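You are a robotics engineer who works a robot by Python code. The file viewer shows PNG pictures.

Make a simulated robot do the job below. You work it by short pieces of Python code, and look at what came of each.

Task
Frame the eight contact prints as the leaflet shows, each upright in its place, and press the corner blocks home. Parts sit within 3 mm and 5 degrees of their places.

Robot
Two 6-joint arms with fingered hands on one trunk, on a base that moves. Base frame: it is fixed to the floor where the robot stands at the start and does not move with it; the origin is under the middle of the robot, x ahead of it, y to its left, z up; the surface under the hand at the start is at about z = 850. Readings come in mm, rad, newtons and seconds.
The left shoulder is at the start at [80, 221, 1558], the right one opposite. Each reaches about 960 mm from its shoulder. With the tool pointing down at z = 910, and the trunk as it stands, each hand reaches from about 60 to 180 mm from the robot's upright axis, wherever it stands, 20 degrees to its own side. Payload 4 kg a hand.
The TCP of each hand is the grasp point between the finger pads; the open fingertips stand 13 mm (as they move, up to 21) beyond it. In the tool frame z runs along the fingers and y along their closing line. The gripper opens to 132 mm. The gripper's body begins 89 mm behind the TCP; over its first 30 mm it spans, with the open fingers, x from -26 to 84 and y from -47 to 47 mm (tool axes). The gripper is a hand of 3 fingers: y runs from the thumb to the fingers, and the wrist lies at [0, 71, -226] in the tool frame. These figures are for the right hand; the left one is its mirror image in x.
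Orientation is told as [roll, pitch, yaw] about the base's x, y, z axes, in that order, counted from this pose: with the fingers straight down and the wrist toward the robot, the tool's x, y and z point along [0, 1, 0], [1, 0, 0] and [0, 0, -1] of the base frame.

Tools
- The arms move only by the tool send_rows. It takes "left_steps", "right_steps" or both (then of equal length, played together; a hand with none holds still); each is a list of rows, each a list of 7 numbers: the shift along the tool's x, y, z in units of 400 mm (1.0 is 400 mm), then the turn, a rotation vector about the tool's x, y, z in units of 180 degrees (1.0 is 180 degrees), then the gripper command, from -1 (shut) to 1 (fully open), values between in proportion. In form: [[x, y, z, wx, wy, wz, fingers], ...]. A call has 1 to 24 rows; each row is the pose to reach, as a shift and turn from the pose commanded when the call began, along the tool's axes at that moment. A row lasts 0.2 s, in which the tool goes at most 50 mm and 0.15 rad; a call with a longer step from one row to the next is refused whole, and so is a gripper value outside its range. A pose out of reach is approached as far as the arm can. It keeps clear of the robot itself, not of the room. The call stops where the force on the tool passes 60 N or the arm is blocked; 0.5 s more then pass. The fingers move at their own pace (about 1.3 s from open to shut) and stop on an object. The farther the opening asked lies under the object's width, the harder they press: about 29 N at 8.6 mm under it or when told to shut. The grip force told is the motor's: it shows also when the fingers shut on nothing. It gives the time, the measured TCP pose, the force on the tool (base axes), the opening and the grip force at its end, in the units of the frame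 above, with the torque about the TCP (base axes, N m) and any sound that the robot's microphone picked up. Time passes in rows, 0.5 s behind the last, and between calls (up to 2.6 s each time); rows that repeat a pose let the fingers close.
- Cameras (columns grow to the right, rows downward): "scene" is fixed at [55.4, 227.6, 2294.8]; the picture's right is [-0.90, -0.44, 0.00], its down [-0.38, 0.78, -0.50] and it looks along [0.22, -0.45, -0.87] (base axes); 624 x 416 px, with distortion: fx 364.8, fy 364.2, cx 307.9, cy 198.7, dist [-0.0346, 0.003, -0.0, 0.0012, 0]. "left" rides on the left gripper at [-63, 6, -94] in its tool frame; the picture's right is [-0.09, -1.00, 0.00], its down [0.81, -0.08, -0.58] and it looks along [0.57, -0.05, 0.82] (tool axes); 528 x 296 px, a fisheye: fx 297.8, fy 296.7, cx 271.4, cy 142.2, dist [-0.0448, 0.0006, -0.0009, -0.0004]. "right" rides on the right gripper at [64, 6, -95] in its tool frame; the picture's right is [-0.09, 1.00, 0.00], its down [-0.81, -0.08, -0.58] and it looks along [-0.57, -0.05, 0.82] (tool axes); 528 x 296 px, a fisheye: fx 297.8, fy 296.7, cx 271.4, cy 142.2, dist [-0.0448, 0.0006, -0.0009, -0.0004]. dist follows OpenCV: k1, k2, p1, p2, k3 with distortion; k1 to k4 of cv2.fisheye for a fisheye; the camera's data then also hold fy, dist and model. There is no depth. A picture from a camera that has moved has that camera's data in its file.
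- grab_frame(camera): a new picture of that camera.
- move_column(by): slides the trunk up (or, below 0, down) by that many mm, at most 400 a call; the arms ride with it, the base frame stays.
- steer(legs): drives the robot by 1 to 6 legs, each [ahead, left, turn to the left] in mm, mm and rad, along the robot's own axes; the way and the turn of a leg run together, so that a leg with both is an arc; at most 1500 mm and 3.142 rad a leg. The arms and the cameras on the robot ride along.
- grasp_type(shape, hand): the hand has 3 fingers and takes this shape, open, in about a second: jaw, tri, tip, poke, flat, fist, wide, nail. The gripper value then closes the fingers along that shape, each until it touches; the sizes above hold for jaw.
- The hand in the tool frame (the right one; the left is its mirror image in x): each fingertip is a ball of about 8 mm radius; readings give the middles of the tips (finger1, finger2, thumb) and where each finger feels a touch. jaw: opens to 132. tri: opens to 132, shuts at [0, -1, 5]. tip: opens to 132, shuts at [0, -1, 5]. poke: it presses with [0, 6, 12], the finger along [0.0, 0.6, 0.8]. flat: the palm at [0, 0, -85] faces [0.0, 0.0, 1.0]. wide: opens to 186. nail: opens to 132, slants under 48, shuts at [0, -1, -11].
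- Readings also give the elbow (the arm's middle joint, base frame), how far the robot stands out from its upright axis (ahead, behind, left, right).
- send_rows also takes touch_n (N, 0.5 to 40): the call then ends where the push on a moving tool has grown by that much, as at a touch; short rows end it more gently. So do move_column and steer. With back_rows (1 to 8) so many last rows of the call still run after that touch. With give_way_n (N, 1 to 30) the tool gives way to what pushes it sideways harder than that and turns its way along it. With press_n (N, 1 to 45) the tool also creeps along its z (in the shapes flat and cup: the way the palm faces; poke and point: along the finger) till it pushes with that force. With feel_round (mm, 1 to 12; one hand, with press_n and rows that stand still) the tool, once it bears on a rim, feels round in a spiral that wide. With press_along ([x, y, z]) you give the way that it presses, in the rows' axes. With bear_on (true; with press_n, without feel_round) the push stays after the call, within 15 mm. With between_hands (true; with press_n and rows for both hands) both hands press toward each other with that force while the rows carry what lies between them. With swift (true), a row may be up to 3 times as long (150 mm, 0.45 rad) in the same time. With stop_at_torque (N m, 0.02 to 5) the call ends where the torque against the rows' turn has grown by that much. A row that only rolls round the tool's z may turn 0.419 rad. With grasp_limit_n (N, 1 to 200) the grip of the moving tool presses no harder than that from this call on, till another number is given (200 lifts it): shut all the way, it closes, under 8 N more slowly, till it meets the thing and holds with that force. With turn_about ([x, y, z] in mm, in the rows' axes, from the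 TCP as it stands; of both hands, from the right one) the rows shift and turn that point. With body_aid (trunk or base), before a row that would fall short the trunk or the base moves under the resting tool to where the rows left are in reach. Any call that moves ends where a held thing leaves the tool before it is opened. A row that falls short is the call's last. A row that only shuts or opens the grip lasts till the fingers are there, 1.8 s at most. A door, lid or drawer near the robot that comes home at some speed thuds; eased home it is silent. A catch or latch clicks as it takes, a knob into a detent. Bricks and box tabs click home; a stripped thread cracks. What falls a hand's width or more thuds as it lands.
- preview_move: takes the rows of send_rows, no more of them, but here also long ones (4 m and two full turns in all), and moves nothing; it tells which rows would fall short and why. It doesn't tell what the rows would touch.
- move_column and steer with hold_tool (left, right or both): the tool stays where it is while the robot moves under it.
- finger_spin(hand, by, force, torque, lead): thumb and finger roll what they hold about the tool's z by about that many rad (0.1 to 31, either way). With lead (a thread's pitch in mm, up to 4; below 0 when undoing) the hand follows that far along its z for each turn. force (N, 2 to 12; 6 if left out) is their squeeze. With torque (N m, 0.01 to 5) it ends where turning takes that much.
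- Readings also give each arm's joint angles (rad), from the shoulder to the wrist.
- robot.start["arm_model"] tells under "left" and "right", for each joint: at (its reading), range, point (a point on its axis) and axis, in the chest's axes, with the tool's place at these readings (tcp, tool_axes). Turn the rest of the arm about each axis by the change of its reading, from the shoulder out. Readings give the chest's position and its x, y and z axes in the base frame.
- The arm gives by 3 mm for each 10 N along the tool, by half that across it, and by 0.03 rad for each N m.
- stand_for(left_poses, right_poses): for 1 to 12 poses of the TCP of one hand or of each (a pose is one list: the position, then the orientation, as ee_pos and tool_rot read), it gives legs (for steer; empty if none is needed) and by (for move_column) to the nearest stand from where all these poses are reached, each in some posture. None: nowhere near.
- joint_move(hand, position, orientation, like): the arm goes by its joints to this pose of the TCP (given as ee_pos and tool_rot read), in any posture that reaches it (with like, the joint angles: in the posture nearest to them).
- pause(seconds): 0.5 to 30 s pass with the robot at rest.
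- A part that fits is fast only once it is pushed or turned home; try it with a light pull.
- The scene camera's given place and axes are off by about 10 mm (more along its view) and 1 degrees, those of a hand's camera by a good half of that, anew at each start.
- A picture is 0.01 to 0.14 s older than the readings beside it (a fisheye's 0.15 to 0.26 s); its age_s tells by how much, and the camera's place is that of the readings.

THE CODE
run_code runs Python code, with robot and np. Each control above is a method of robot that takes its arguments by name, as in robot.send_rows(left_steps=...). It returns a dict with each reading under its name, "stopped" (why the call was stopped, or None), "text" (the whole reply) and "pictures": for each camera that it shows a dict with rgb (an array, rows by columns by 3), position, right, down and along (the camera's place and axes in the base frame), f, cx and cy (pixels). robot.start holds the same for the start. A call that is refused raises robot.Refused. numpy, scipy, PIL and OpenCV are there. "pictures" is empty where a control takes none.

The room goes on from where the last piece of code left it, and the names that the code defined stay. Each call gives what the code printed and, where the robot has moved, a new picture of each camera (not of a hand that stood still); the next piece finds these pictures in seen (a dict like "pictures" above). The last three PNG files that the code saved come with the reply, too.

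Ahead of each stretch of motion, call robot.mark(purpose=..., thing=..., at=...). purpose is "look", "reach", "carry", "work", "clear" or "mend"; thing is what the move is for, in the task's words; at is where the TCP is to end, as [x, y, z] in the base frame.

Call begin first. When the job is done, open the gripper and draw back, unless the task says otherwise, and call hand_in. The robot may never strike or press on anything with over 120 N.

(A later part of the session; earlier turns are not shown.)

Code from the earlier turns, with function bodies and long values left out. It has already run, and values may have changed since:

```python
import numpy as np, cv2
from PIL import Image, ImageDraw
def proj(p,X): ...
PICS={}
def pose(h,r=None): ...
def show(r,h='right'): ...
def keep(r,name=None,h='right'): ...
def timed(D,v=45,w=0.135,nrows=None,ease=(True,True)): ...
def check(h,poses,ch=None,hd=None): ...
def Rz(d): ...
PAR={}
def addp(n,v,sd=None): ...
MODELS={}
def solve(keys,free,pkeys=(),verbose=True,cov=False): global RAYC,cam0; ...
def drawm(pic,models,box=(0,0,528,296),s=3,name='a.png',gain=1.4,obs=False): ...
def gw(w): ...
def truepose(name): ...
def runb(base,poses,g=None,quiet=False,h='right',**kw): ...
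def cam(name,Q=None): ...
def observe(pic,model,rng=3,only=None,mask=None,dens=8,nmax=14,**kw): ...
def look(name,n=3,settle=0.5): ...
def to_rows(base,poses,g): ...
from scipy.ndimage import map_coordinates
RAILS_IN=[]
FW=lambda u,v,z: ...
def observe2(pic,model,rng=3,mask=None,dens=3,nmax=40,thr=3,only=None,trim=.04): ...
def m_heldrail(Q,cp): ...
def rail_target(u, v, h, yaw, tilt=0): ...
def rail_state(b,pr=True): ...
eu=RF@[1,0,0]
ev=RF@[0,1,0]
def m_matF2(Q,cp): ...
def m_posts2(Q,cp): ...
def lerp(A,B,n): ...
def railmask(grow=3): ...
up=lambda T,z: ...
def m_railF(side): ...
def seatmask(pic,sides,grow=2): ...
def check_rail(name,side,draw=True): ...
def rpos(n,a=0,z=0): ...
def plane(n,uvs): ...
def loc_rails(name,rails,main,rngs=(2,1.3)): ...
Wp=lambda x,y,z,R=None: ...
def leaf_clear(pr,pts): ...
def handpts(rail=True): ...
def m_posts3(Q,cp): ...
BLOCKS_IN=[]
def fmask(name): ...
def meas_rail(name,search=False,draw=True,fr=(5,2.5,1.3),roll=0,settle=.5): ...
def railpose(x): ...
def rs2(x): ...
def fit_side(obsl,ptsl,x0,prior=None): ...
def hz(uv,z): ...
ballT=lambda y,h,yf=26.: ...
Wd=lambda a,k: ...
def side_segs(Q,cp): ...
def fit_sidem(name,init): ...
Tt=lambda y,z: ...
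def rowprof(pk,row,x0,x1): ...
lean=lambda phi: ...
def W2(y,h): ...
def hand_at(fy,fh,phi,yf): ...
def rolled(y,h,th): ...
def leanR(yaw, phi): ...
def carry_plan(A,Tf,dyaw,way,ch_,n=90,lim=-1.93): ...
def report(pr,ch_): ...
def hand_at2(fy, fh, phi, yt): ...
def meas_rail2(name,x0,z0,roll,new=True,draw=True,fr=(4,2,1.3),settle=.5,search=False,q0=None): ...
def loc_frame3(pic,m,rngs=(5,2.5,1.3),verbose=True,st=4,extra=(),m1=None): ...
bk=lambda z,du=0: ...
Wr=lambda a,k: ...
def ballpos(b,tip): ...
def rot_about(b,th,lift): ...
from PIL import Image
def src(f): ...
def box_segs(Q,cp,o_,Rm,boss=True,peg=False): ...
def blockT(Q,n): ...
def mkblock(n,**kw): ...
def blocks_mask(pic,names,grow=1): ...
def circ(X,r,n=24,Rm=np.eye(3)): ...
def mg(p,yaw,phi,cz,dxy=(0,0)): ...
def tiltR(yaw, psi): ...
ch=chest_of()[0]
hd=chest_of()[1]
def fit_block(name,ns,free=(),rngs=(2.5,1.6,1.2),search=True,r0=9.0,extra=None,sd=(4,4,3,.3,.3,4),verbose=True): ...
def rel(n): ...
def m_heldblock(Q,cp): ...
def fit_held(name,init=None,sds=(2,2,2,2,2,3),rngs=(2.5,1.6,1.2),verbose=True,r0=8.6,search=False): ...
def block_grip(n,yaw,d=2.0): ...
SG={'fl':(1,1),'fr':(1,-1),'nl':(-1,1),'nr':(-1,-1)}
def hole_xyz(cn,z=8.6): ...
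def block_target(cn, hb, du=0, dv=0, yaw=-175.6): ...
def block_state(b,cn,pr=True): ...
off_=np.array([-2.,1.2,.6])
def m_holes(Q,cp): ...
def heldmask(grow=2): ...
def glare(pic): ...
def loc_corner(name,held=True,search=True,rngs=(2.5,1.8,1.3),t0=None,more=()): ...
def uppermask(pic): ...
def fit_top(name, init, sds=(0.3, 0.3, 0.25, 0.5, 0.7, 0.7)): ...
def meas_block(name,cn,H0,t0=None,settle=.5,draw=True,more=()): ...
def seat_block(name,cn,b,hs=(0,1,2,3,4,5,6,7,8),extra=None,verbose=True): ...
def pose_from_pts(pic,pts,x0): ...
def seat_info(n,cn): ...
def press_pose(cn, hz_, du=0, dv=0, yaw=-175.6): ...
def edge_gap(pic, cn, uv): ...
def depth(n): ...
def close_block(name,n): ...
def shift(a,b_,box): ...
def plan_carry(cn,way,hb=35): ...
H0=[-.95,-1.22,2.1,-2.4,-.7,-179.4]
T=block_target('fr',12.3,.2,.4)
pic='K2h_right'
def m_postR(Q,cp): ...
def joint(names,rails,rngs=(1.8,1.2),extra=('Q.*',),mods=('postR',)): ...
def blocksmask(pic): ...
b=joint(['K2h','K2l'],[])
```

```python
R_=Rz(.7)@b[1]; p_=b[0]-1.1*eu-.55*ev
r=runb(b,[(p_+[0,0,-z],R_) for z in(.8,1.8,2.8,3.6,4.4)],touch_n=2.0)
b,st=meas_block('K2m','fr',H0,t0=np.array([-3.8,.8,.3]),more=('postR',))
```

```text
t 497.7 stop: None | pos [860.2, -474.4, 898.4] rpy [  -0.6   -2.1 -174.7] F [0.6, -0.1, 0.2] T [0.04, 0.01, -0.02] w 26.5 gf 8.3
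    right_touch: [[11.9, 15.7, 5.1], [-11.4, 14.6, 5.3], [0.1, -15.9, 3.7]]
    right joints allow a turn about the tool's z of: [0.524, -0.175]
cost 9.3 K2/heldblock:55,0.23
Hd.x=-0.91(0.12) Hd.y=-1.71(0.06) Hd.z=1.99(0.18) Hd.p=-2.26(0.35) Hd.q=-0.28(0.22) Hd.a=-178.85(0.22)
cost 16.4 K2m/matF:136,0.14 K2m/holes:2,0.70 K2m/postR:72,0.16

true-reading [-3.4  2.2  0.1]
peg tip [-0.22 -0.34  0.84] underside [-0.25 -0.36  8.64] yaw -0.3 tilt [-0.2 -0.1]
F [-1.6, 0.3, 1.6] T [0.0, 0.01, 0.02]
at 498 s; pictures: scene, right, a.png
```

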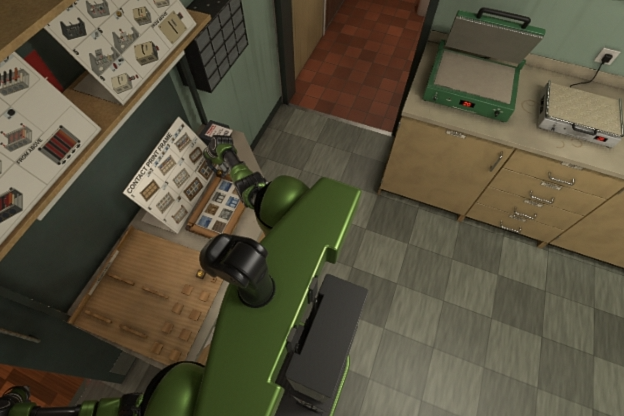

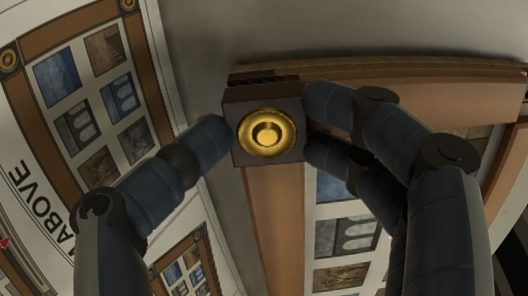

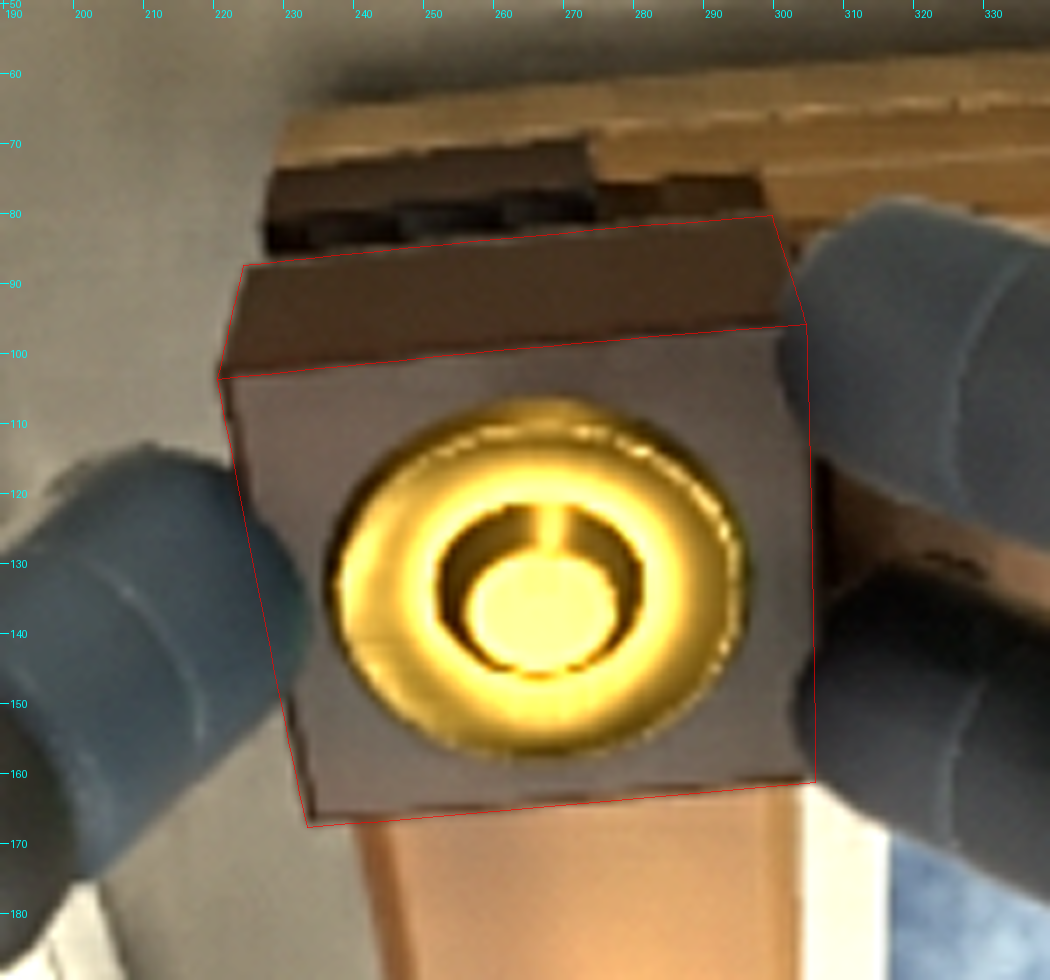

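```python
p_=b[0]+.3*eu+.7*ev
r=runb(b,[(p_,b[1]),(p_+[0,0,-.7],b[1])],touch_n=3.0)
b,st=meas_block('K2n','fr',H0,t0=np.array([-3.6,1.5,.2]),more=('postR',),draw=False)
```

```text
t 498.9 stop: None | pos [861.6, -471.9, 895.9] rpy [  -0.6   -2.1 -174.7] F [-1.0, 0.0, 0.0] T [-0.02, 0.01, -0.01] w 26.5 gf 7.7
    right_touch: [[11.5, 15.0, 4.6], [-10.4, 13.7, 5.5], [0.0, -16.2, 4.4]]
    right joints allow a turn about the tool's z of: [0.524, -0.175]
cost 7.9 K2/heldblock:54,0.22
Hd.x=-0.86(0.12) Hd.y=-1.67(0.05) Hd.z=2.05(0.18) Hd.p=-2.24(0.35) Hd.q=-0.53(0.21) Hd.a=-178.87(0.22)
cost 19.4 K2n/matF:129,0.15 K2n/post:1,0.34 K2n/postR:72,0.14

true-reading [-4.2  0.7  1.1]
peg tip [ 0.39  0.53 -0.69] underside [0.37 0.55 7.11] yaw -0.3 tilt [-0.2  0.1]
F [-0.4, 0.5, -1.3] T [0.01, 0.02, 0.0]
at 499 s; pictures: scene
```

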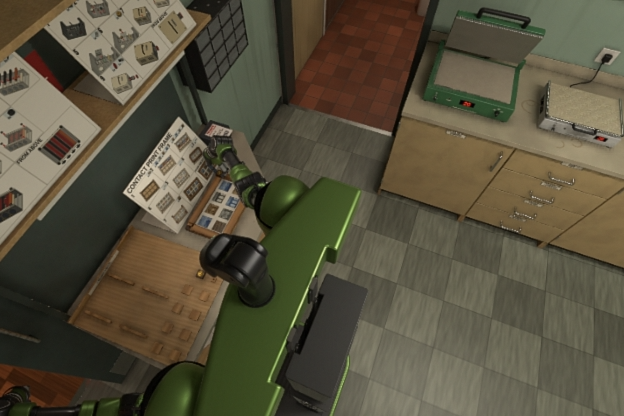

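```python
r=runb(b,[up(b,-z) for z in(.8,1.6,2.4)],touch_n=2.0)
b,st=meas_block('K2o','fr',H0,t0=np.array([-3.8,1.2,.5]),more=('postR',),draw=False)
if st[1][2]<7.3 and abs(st[0][0])<1 and abs(st[0][1]-.3)<1:
    r=runb(b,[b],g=gw(33.5)); look('K2p'); b=loc_corner('K2p',t0=np.array([-3.8,1.2,.5]),more=('postR',)); seat_block('K2p','fr',b); drawm('K2p_right',['Sfrt'],box=(190,50,340,190),s=7,name='a.png',gain=2.2)
```

```text
t 500.2 stop: None | pos [861.5, -472.3, 895.7] rpy [  -0.5   -2.1 -174.7] F [-0.3, 0.6, 1.1] T [0.0, 0.04, -0.02] w 26.5 gf 7.7
    right_touch: [[11.2, 15.4, 7.7], [-11.2, 14.6, 5.5], [0.3, -16.5, 4.2]]
    right joints allow a turn about the tool's z of: [0.524, -0.175]
cost 8.9 K2/heldblock:56,0.23
Hd.x=-0.86(0.11) Hd.y=-1.76(0.05) Hd.z=2.03(0.18) Hd.p=-2.26(0.35) Hd.q=-0.62(0.21) Hd.a=-178.83(0.21)
cost 20.9 K2o/matF:128,0.16 K2o/postR:71,0.15

true-reading [-4.1  0.7  1. ]
peg tip [ 0.37  0.1  -1.  ] underside [0.35 0.15 6.8 ] yaw -0.3 tilt [-0.1  0.3]
F [0.0, 0.2, 2.7] T [-0.04, 0.01, -0.01]
t 501.8 stop: None | pos [861.3, -472.5, 895.4] rpy [  -0.5   -2.1 -174.8] F [0.6, 0.9, 2.3] T [-0.05, 0.03, -0.03] w 32.4 gf 0.0
    right_touch: [[11.2, 21.4, 14.4], [-7.7, 22.1, 14.1], -]
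    right joints allow a turn about the tool's z of: [0.524, -0.175]
cost 19.5 K2p/matF:145,0.15 K2p/postR:70,0.15

true-reading [-4.   1.6  0.4]
(np.float32(24.50565), (np.float64(2.5), 0))
cost 8.0 K2p/Sfrt:79,0.15
Sfr.x=858.45(0.03) Sfr.y=-469.92(0.11) Sfr.z=888.87(0.17) Sfr.p=0.92(0.22) Sfr.q=0.37(0.42) Sfr.a=4.94(0.19)
seat: du -0.12 dv 0.83 gap 1.12 yaw 0.5 tilt 0.9 0.4
at 502 s; pictures: scene, right, a.png
```

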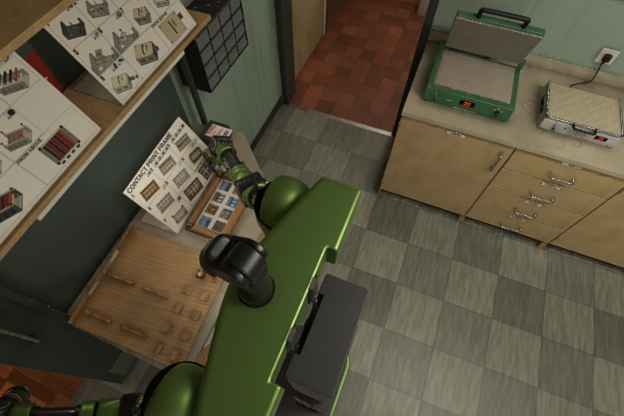

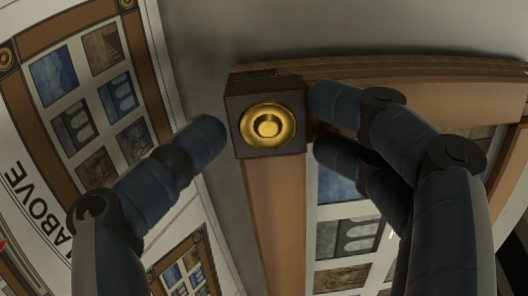

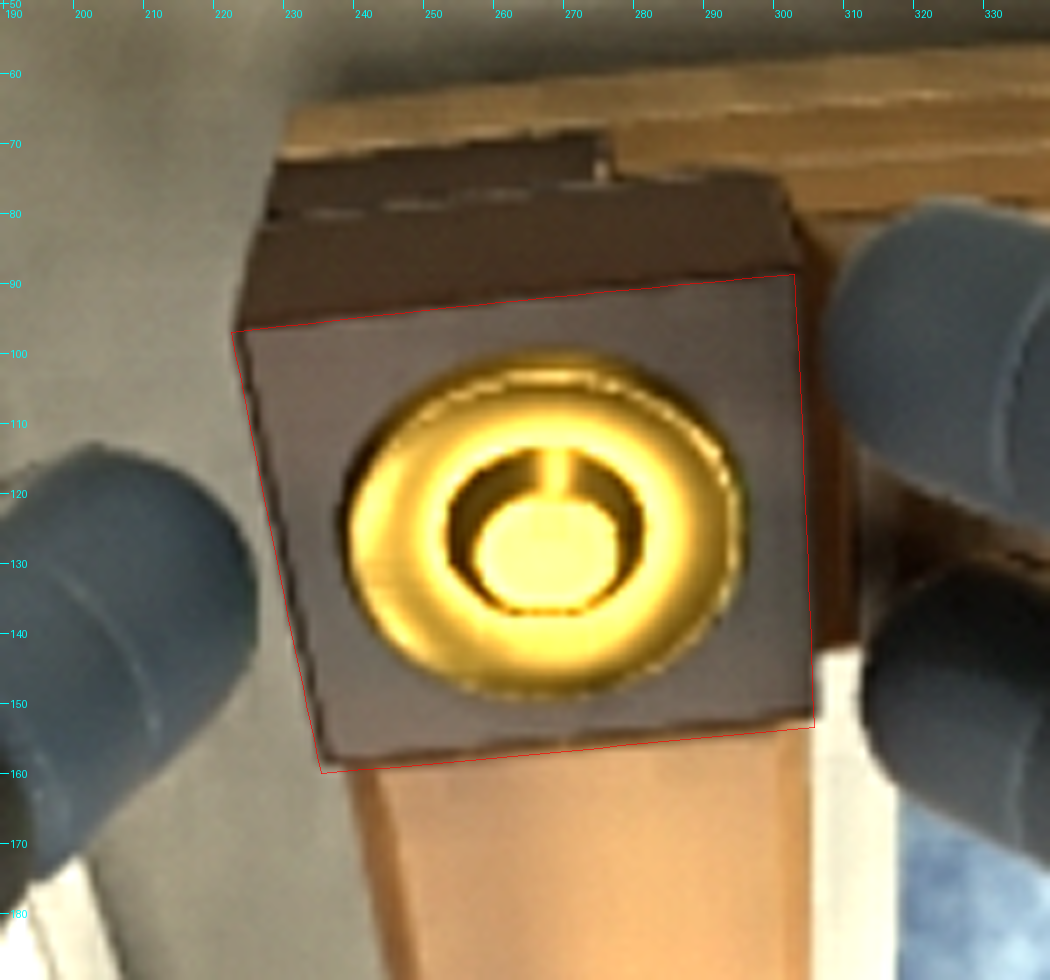

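```python
def press_home(cn,b):
    P1=press_pose(cn,31,0,.4); robot.mark(purpose="work",thing="corner block",at=[float(x) for x in (press_pose(cn,23)[0]-off_).round(0)])
    r=runb(b,[up(b,6),P1,P1,up(P1,-3),up(P1,-5)],g=[gw(33.5),gw(30),-1,-1,-1],grasp_limit_n=200)
    r=robot.send_rows(right_steps=[[0,0,0,0,0,0,-1]]*6,press_n=22); keep(r); show(r,'right'); print([l for l in r['text'].split('\n') if 'heard' in l or 'right_mean' in l]); return r
r=press_home('fr',b)
```

```text
t 505.2 stop: None | pos [861.8, -471.9, 901.1] rpy [  -0.3   -3.  -175.3] F [0.0, -0.2, 0.2] T [0.0, -0.02, -0.01] w 0.1 gf 29.0
    right joints allow a turn about the tool's z of: [0.524, -0.175]
t 507.0 stop: None | pos [863.6, -472.6, 897.3] rpy [  -0.1   -2.6 -175.4] F [-8.3, 2.8, 23.2] T [0.02, 0.0, 0.04] w 0.1 gf 29.1
    right joints allow a turn about the tool's z of: [0.524, 0.0]
    heard: snap
['right_mean force: [-6.26, 2.35, 16.27]', 'heard: snap']
at 507 s; pictures: scene, right
```

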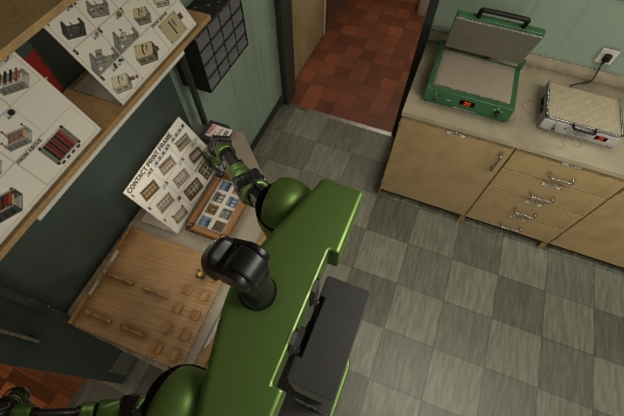

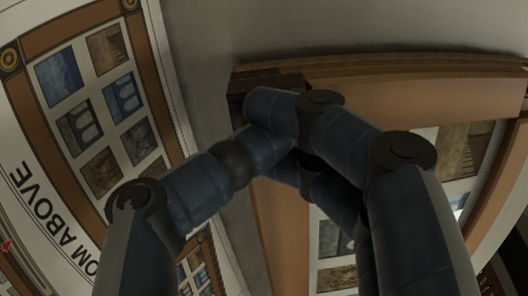

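```python
def lift_check(name,cn,t0=None,dz=34,more=()):
    A=pose('right'); robot.mark(purpose="clear",thing="corner block",at=[float(x) for x in up(A,dz-8)[0].round(0)])
    r=runb(A,[up(A,10),up(A,23),up(A,dz)],g=[-1,gw(22),gw(41)],grasp_limit_n=8)
    look(name); BLOCKS_IN.append('%d%d'%SG[cn]); b=loc_corner(name,held=False,t0=t0,more=more); seat_block(name,cn,b,hs=(-1,3)); drawm(name+'_right',['S'+cn+'t'],box=(190,30,340,170),s=7,name='a.png',gain=2.2); return b
b=lift_check('K2r','fr',t0=np.array([-3.8,1.2,.5]),more=('postR',))
```

```text
t 508.2 stop: None | pos [860.4, -470.6, 920.1] rpy [  -0.5   -2.9 -175.3] F [-0.5, -0.9, 0.4] T [0.0, 0.0, 0.02] w 38.5 gf 0.1
    right joints allow a turn about the tool's z of: [0.524, -0.349]
cost 41.0 K2r/matF:199,0.18 K2r/post:21,0.06 K2r/holes:31,0.13 K2r/postR:73,0.14

true-reading [-2.9  1.4 -0.5]
(np.float32(26.290663), (np.float64(3.0), 1))
cost 13.1 K2r/Sfrt:98,0.17
Sfr.x=858.38(0.03) Sfr.y=-469.94(0.10) Sfr.z=889.70(0.20) Sfr.p=1.70(0.28) Sfr.q=0.26(0.55) Sfr.a=4.93(0.19)
seat: du -0.19 dv 0.82 gap 1.94 yaw 0.5 tilt 1.7 0.3
at 509 s; pictures: scene, right, a.png
```

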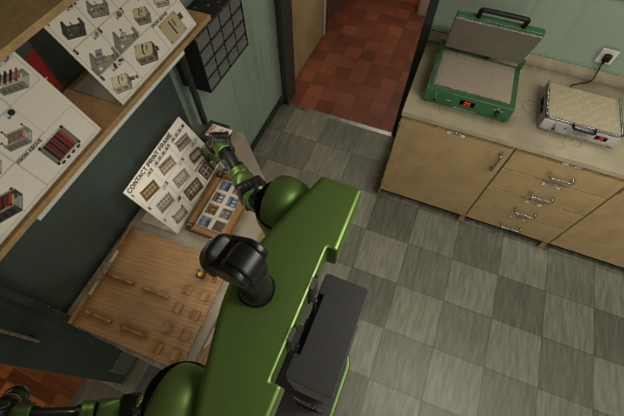

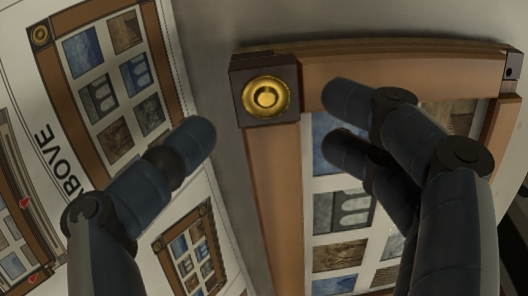

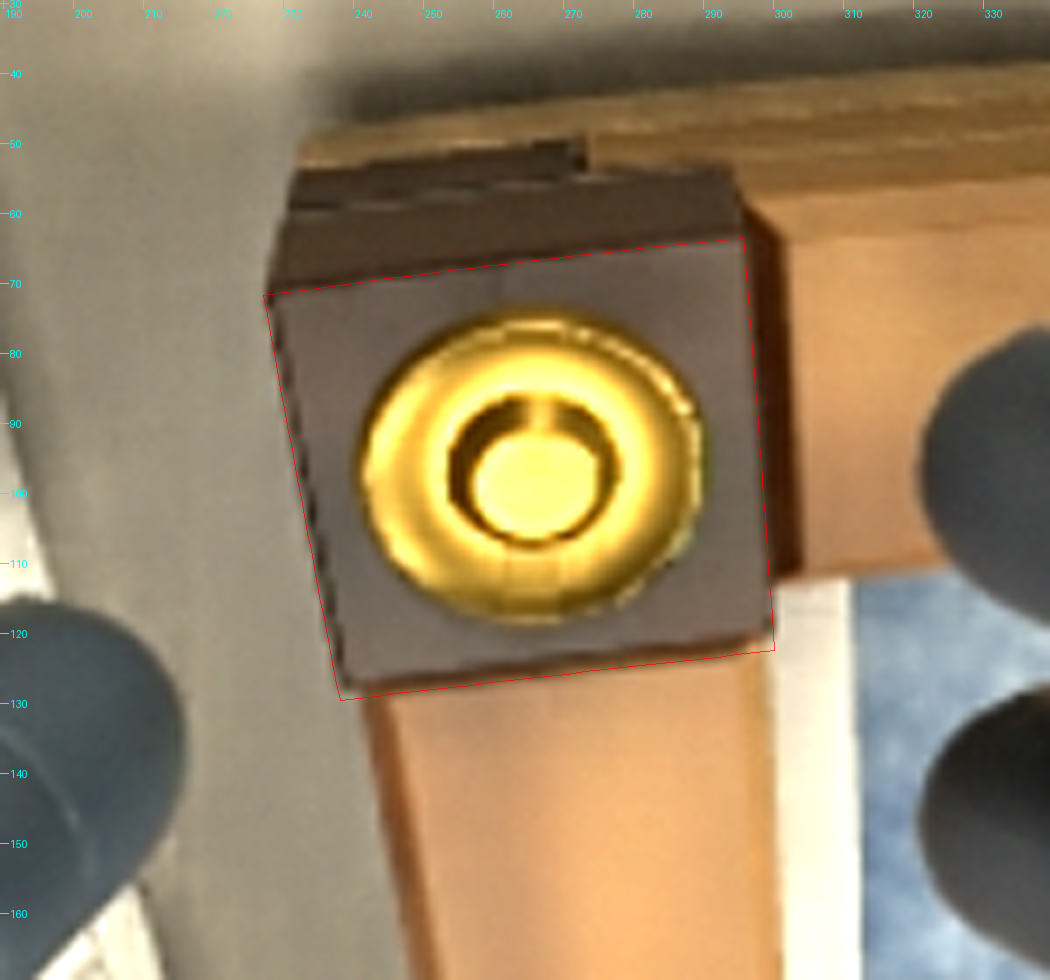

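```python
def side_profile(pic,cn,vface=15.2,us=(0,13),zs=np.arange(-4,28,.1)):
    c=cam(pic); su,sv=SG[cn]; im=c['rgb'].astype(float); out=[]
    for z in zs:
        X=np.array([FW(su*(PAR['F.hu']+a),sv*PAR['F.hv']-vface,z) for a in np.linspace(*us,14)]); uv=proj(c,X)
        out.append(np.mean([map_coordinates(im[...,i],[uv[:,1],uv[:,0]],order=3).mean() for i in range(3)]))
    return zs,np.array(out)
import matplotlib; matplotlib.use('Agg')
```

```text
Traceback (most recent call last):
  File "code307", line 7, in <module>
    import matplotlib; matplotlib.use('Agg')
    ^^^^^^^^^^^^^^^^^
ModuleNotFoundError: No module named 'matplotlib'
at 509 s; pictures: none, as the robot has not moved
```

```python
def side_profile(pic,cn,vface=15.2,us=(0,13),zs=np.arange(-4,28,.1)):
    c=cam(pic); su,sv=SG[cn]; im=c['rgb'].astype(float); out=[]
    for z in zs:
        X=np.array([FW(su*(PAR['F.hu']+a),sv*PAR['F.hv']-vface,z) for a in np.linspace(*us,14)]); uv=proj(c,X)
        out.append(np.mean([map_coordinates(im[...,i],[uv[:,1],uv[:,0]],order=1).mean() for i in range(3)]))
    return zs,np.array(out)
I=Image.new('RGB',(1400,700),'white'); Dr=ImageDraw.Draw(I)
for z in range(-4,28): Dr.line([(40+(z+4)*42,0),(40+(z+4)*42,700)],fill=(220,220,220)); Dr.text((42+(z+4)*42,685),str(z),fill='black')
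for pic,col in(('K2p_right','red'),('K2r_right','blue'),('K2h_right','green')):
    zs,pf=side_profile(pic,'fr'); Dr.line([(40+(z+4)*42,680-v*6) for z,v in zip(zs,pf)],fill=col,width=2)
I.save('a.png')
```

```text
at 509 s; pictures: a.png
```

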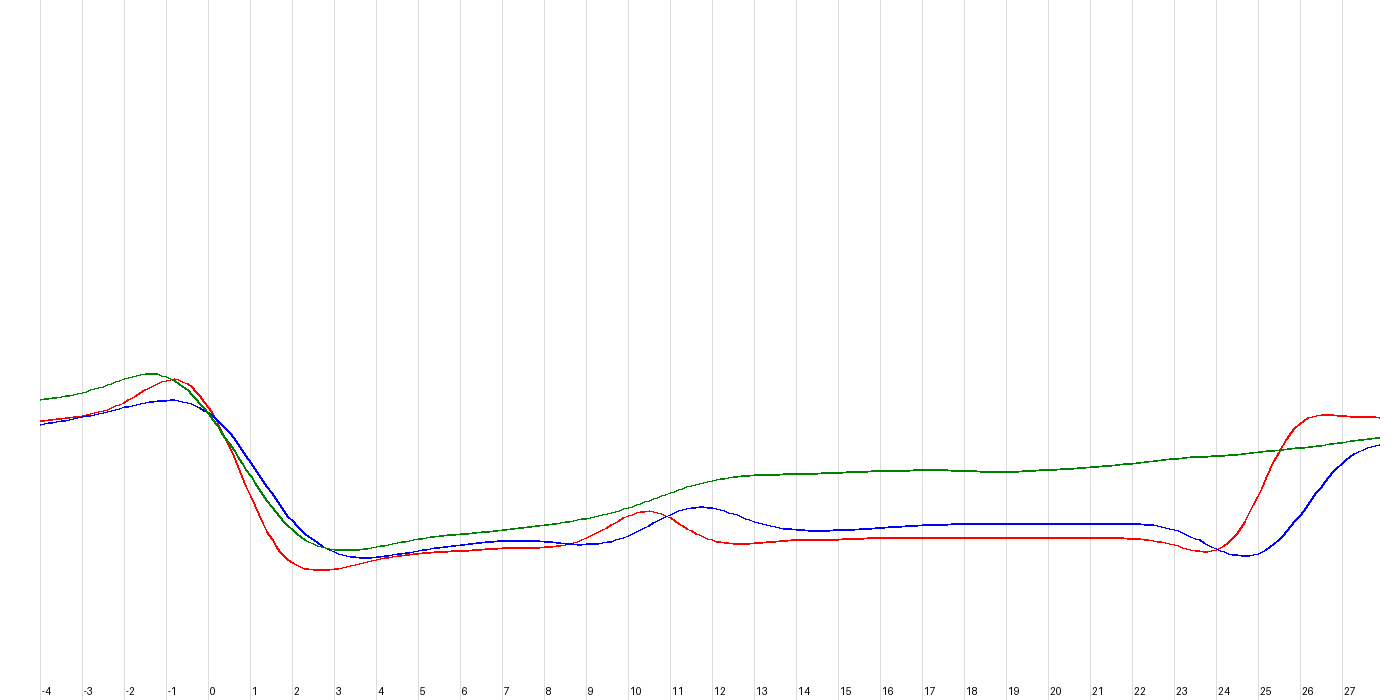

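```python
for k,v in zip('xyzpqa',(*hole_xyz('fr')[:2],hole_xyz('fr')[2]+PAR['K.h'],0,0,PAR['F.a'])): PAR['Sfr.'+k]=v
PAR['b3.z']=885.2
G=block_grip('b3',-85,1.8); A=pose('right'); H=up(G,22)
D=carry_plan(A,H,91.0,[(.2,np.array([822,-400,934.]),.12),(.55,np.array([735,-220,936.]),.55),(.88,np.array([678,-55,924.]),.93)],ch)
pr=timed(D); ms,j=check('right',pr,ch,hd); print(len(pr),ms.round(2),j,[int(np.degrees(np.arccos(-R[2,2]))) for p,R in pr],[int(p[2]) for p,R in pr],leaf_clear(pr,handpts(False)))
tx=robot.preview_move(right_steps=to_rows(A,pr,gw(41)))['text']; print(tx)
if tx.startswith('every row') and leaf_clear(pr,handpts(False)).min()>20:
    robot.mark(purpose="reach",thing="corner block",at=[float(x) for x in G[0].round(0)])
    r=runb(A,pr,g=gw(41)); look('K3g'); fit_block('K3g',['b3']); drawm('K3g_right',['b3','fb'],name='a.png')
```

```text
15 [0.69 0.7  0.71 0.61 0.54 0.47 0.4  0.35 0.3  0.27 0.24 0.22 0.21 0.23 0.24] 0.19270463300379714 [2, 2, 2, 2, 2, 2, 2, 2, 2, 1, 1, 1, 1, 1, 1] [924, 931, 934, 934, 935, 935, 935, 935, 935, 933, 931, 927, 922, 914, 909] [ 36  50  66  81  95 109 117 125 133 142 160 176 181 187 190]
every row is in reach
right fingertips at the last pose, as now bent (base frame): [[687.0, -48.0, 903.0], [663.0, -49.0, 904.0], [669.0, 9.0, 903.0]]
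t 513.0 stop: None | pos [672.4, -21.1, 908.7] rpy [ -0.1  -1.9 -84.3] F [-0.3, -0.2, 0.6] T [-0.02, -0.01, 0.01] w 40.6 gf 0.0
    right joints allow a turn about the tool's z of: [1.222, -0.349]
cost 23.5 K3g/b3:118,0.18
b3.x=670.56(0.07) b3.y=-19.89(0.03) b3.z=885.49(0.14) b3.p=0.30(0.24) b3.q=-0.78(0.16) b3.a=5.74(0.15)
at 513 s; pictures: scene, right, a.png
```

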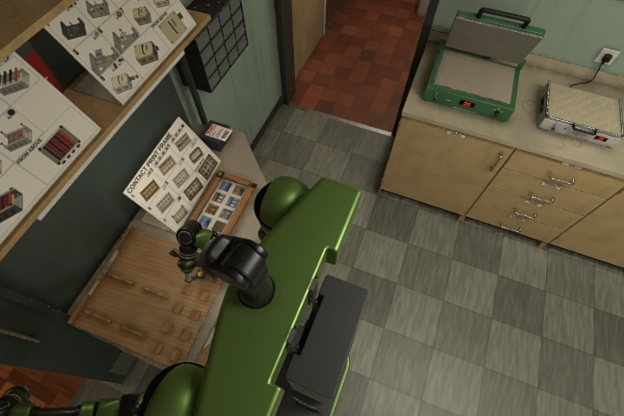

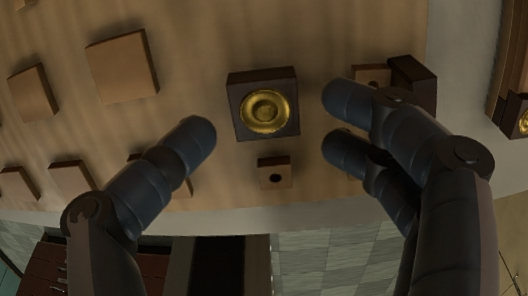

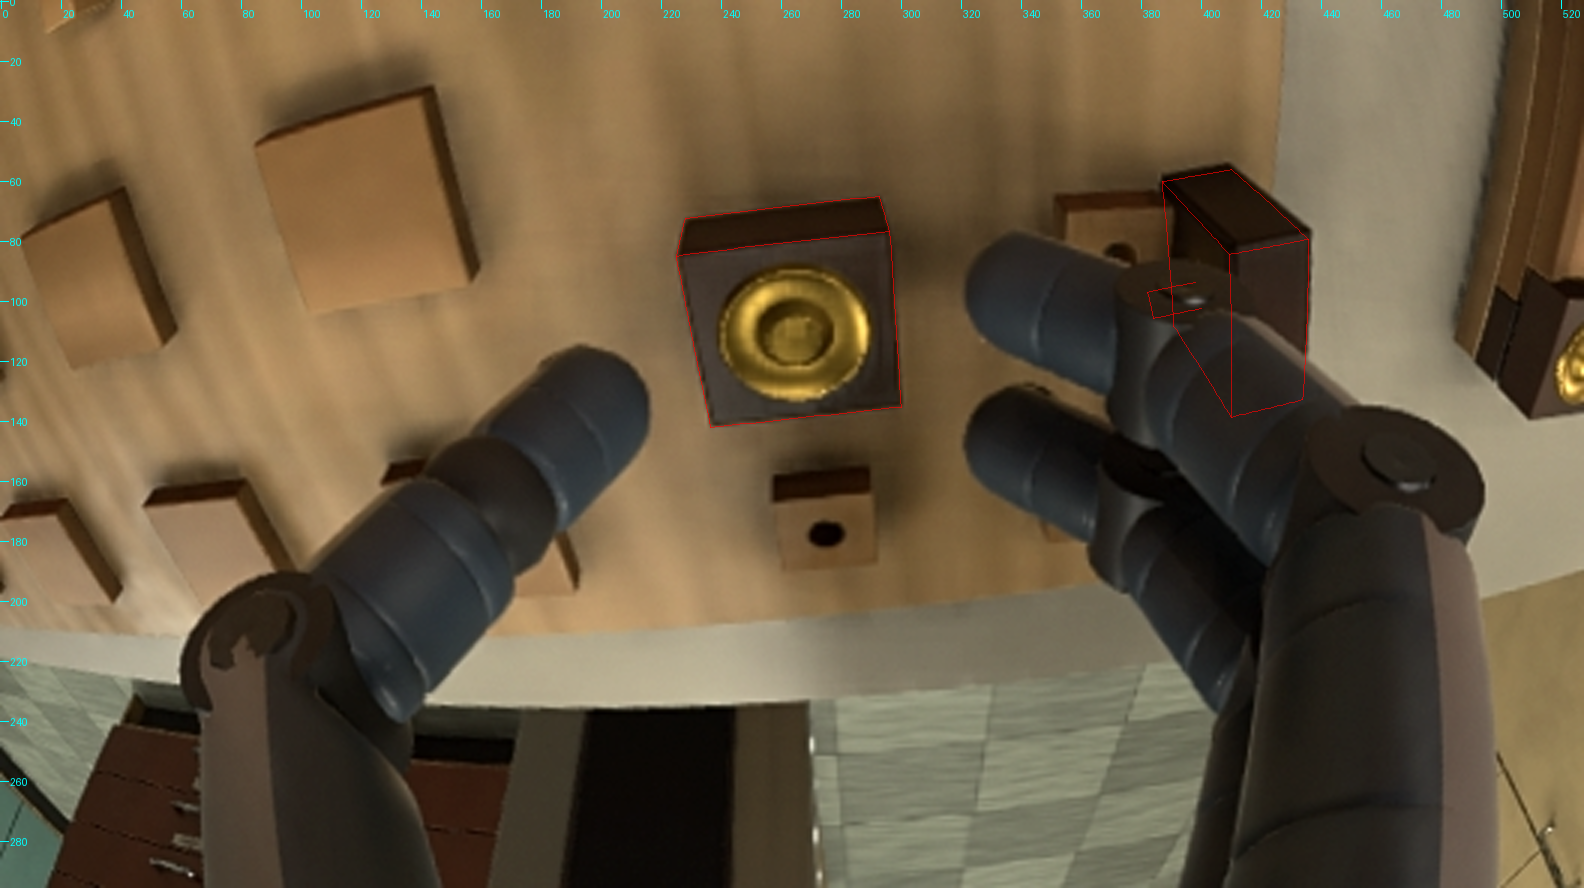

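```python
def grip_down(nm,n,d=2.2):
    G=block_grip(n,-85,d); G=(G[0]+G[1][:,1]*.8,G[1]); A=pose('right')
    r=runb(A,[up(G,10),up(G,4),up(G,1),G],g=gw(37))
    look(nm+'d'); fit_block(nm+'d',[n],search=False); rel(n); d_,t_=depth(n)
    if 1.3<d_<3.4 and abs(t_[0])<1.8 and abs(t_[1]+1.1)<1.4: close_block(nm+'c',n); return True
    return False
print(grip_down('K3','b3'))
```

```text
t 514.7 stop: None | pos [670.4, -19.2, 886.9] rpy [ -0.5  -1.4 -84.3] F [-0.3, -1.0, -0.3] T [0.02, 0.03, 0.02] w 36.6 gf 0.1
    right joints allow a turn about the tool's z of: [1.222, -0.524]
cost 16.0 K3d/b3:102,0.18
b3.x=669.90(0.06) b3.y=-19.02(0.03) b3.z=885.61(0.11) b3.p=0.58(0.23) b3.q=-0.78(0.13) b3.a=5.51(0.16)
block in tool [-0.2  0.3  0.8] thumb above top -3.5 fingers -3.6 mid off [0.1 0.2]
False
at 515 s; pictures: scene, right
```

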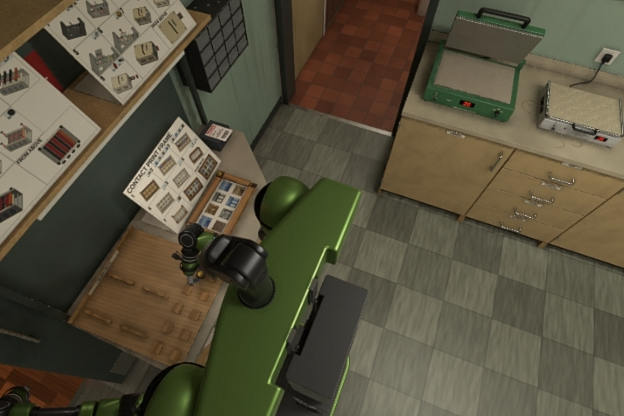

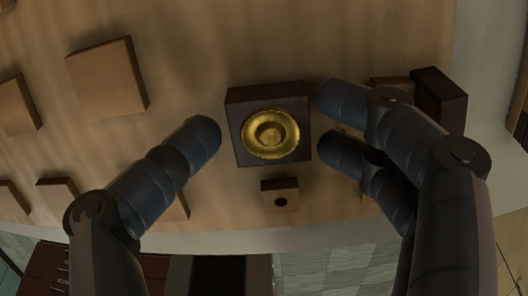

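```python
A=pose('right'); r=runb(A,[(A[0]+A[1][:,1]*.9+[0,0,.8],A[1])],g=gw(37))
look('K3e'); fit_block('K3e',['b3'],search=False); rel('b3'); d_,t_=depth('b3')
if 1.3<d_<3.7 and abs(t_[0])<1.8 and abs(t_[1]+1.1)<1.6: close_block('K3c','b3')
```

```text
t 515.8 stop: None | pos [669.0, -20.1, 887.8] rpy [ -0.3  -1.4 -84.3] F [-0.3, 0.1, 0.4] T [0.02, -0.02, 0.03] w 36.6 gf 0.0
    right joints allow a turn about the tool's z of: [1.222, -0.349]
cost 17.3 K3e/b3:101,0.25
b3.x=670.15(0.06) b3.y=-18.94(0.03) b3.z=885.17(0.11) b3.p=0.67(0.24) b3.q=-0.85(0.13) b3.a=5.74(0.15)
block in tool [ 1.3 -1.1  2.7] thumb above top -1.6 fingers -1.7 mid off [-1.3 -1.1]
t 517.3 stop: None | pos [669.1, -20.1, 887.9] rpy [ -0.5  -1.4 -84.3] F [-0.2, -0.5, 0.1] T [0.01, 0.01, -0.04] w 26.3 gf 8.2
    right_touch: [[11.2, 14.8, 4.9], [-11.0, 14.7, 5.4], [-0.1, -16.0, 3.8]]
    right joints allow a turn about the tool's z of: [1.222, -0.349]
cost 14.2 K3/heldblock:95,0.16
Hd.x=0.10(0.07) Hd.y=-0.69(0.05) Hd.z=2.18(0.13) Hd.p=-2.59(0.39) Hd.q=-1.59(0.14) Hd.a=-180.60(0.21)
tips in block frame [[-11.8, 22.3, -2.7], [12.0, 22.4, -1.4], [-0.1, -21.6, -3.2]]
[-0.4, -0.4, 0.1]
at 518 s; pictures: scene, right, a.png
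```

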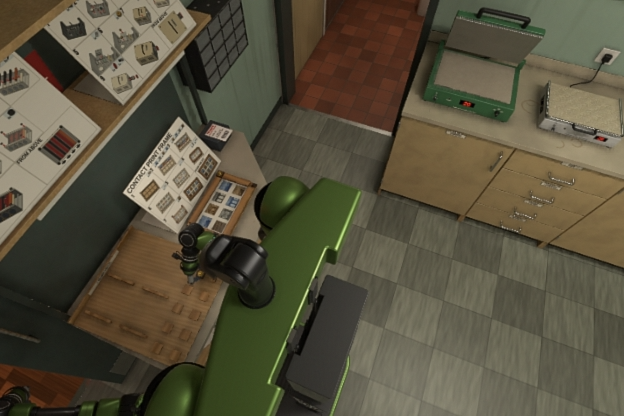

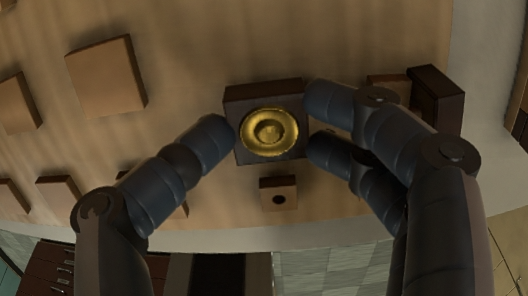

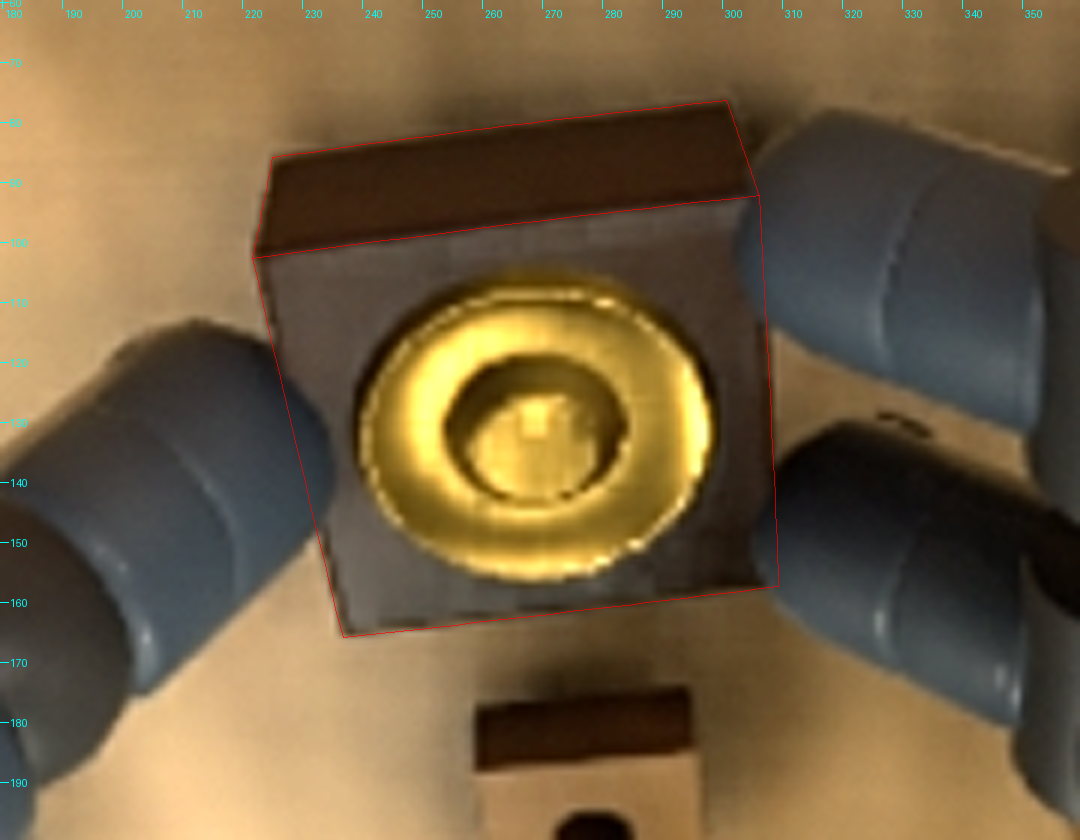

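```python
H0=[.1,-.8,2.2,-2.4,-1.0,-180.3]
for k,v in zip('xyzpqa',H0): PAR['Hd.'+k]=v
A=pose('right')
A,pr,ok=plan_carry('fl',[(.2,A[0]+[14,-10,36],.1),(.55,np.array([755,-105,931.]),.55)])
if ok:
    robot.mark(purpose="carry",thing="corner block",at=[float(x) for x in (block_target('fl',8)[0]-off_).round(0)])
    r=runb(A,pr,g=-1)
    look('K3h'); fit_held('K3h',H0,sds=(.5,.5,.5,.7,1,1)); b=loc_corner('K3h'); st=block_state(b,'fl')
    drawm('K3h_right',['matF','post','holes'],name='a.png'); drawm('K3h_right',['post','holes'],box=(205,35,325,125),s=12,name='b.png',gain=2)
```

```text
17 [0.27 0.26 0.25 0.27 0.32 0.37 0.42 0.48 0.53 0.58 0.58 0.48 0.38 0.27 0.18 0.11 0.08] 0.12 [1, 1, 1, 1, 1, 1, 1, 1, 1, 1, 2, 2, 2, 2, 2, 2, 2] [890, 895, 900, 922, 926, 927, 929, 930, 930, 930, 930, 930, 929, 928, 926, 925, 924] leaf [181 183 185 183 175 169 154 132 114 101  94  82  64  51  41  33  30  18  14]
every row is in reach
right fingertips at the last pose, as now bent (base frame): [[819.0, -196.0, 920.0], [816.0, -172.0, 921.0], [861.0, -181.0, 920.0]]
t 521.6 stop: None | pos [839.9, -184.8, 926.0] rpy [  -1.1   -2.2 -175.7] F [0.3, -0.4, -0.9] T [-0.01, 0.01, 0.02] w 26.5 gf 7.7
    right_touch: [[10.9, 14.5, 4.1], [-12.1, 15.6, 5.6], [0.1, -15.0, 3.9]]
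    right joints allow a turn about the tool's z of: [0.0, -1.92]
cost 24.3 K3/heldblock:89,0.26
Hd.x=0.47(0.07) Hd.y=-0.55(0.04) Hd.z=1.71(0.13) Hd.p=-2.46(0.32) Hd.q=-2.51(0.15) Hd.a=-180.48(0.19)
tips in block frame [[-11.4, 22.1, -3.4], [12.4, 22.2, -1.7], [0.4, -21.7, -3.6]]
cost 4.2 K3h/matF:51,0.14

true-reading [-2.7  0.2  0. ]
peg tip [ 1.38 -3.66 28.73] underside [ 1.32 -3.46 36.53] yaw 0.2 tilt [-0.4  1.4]
at 522 s; pictures: scene, right, a.png, b.png
```

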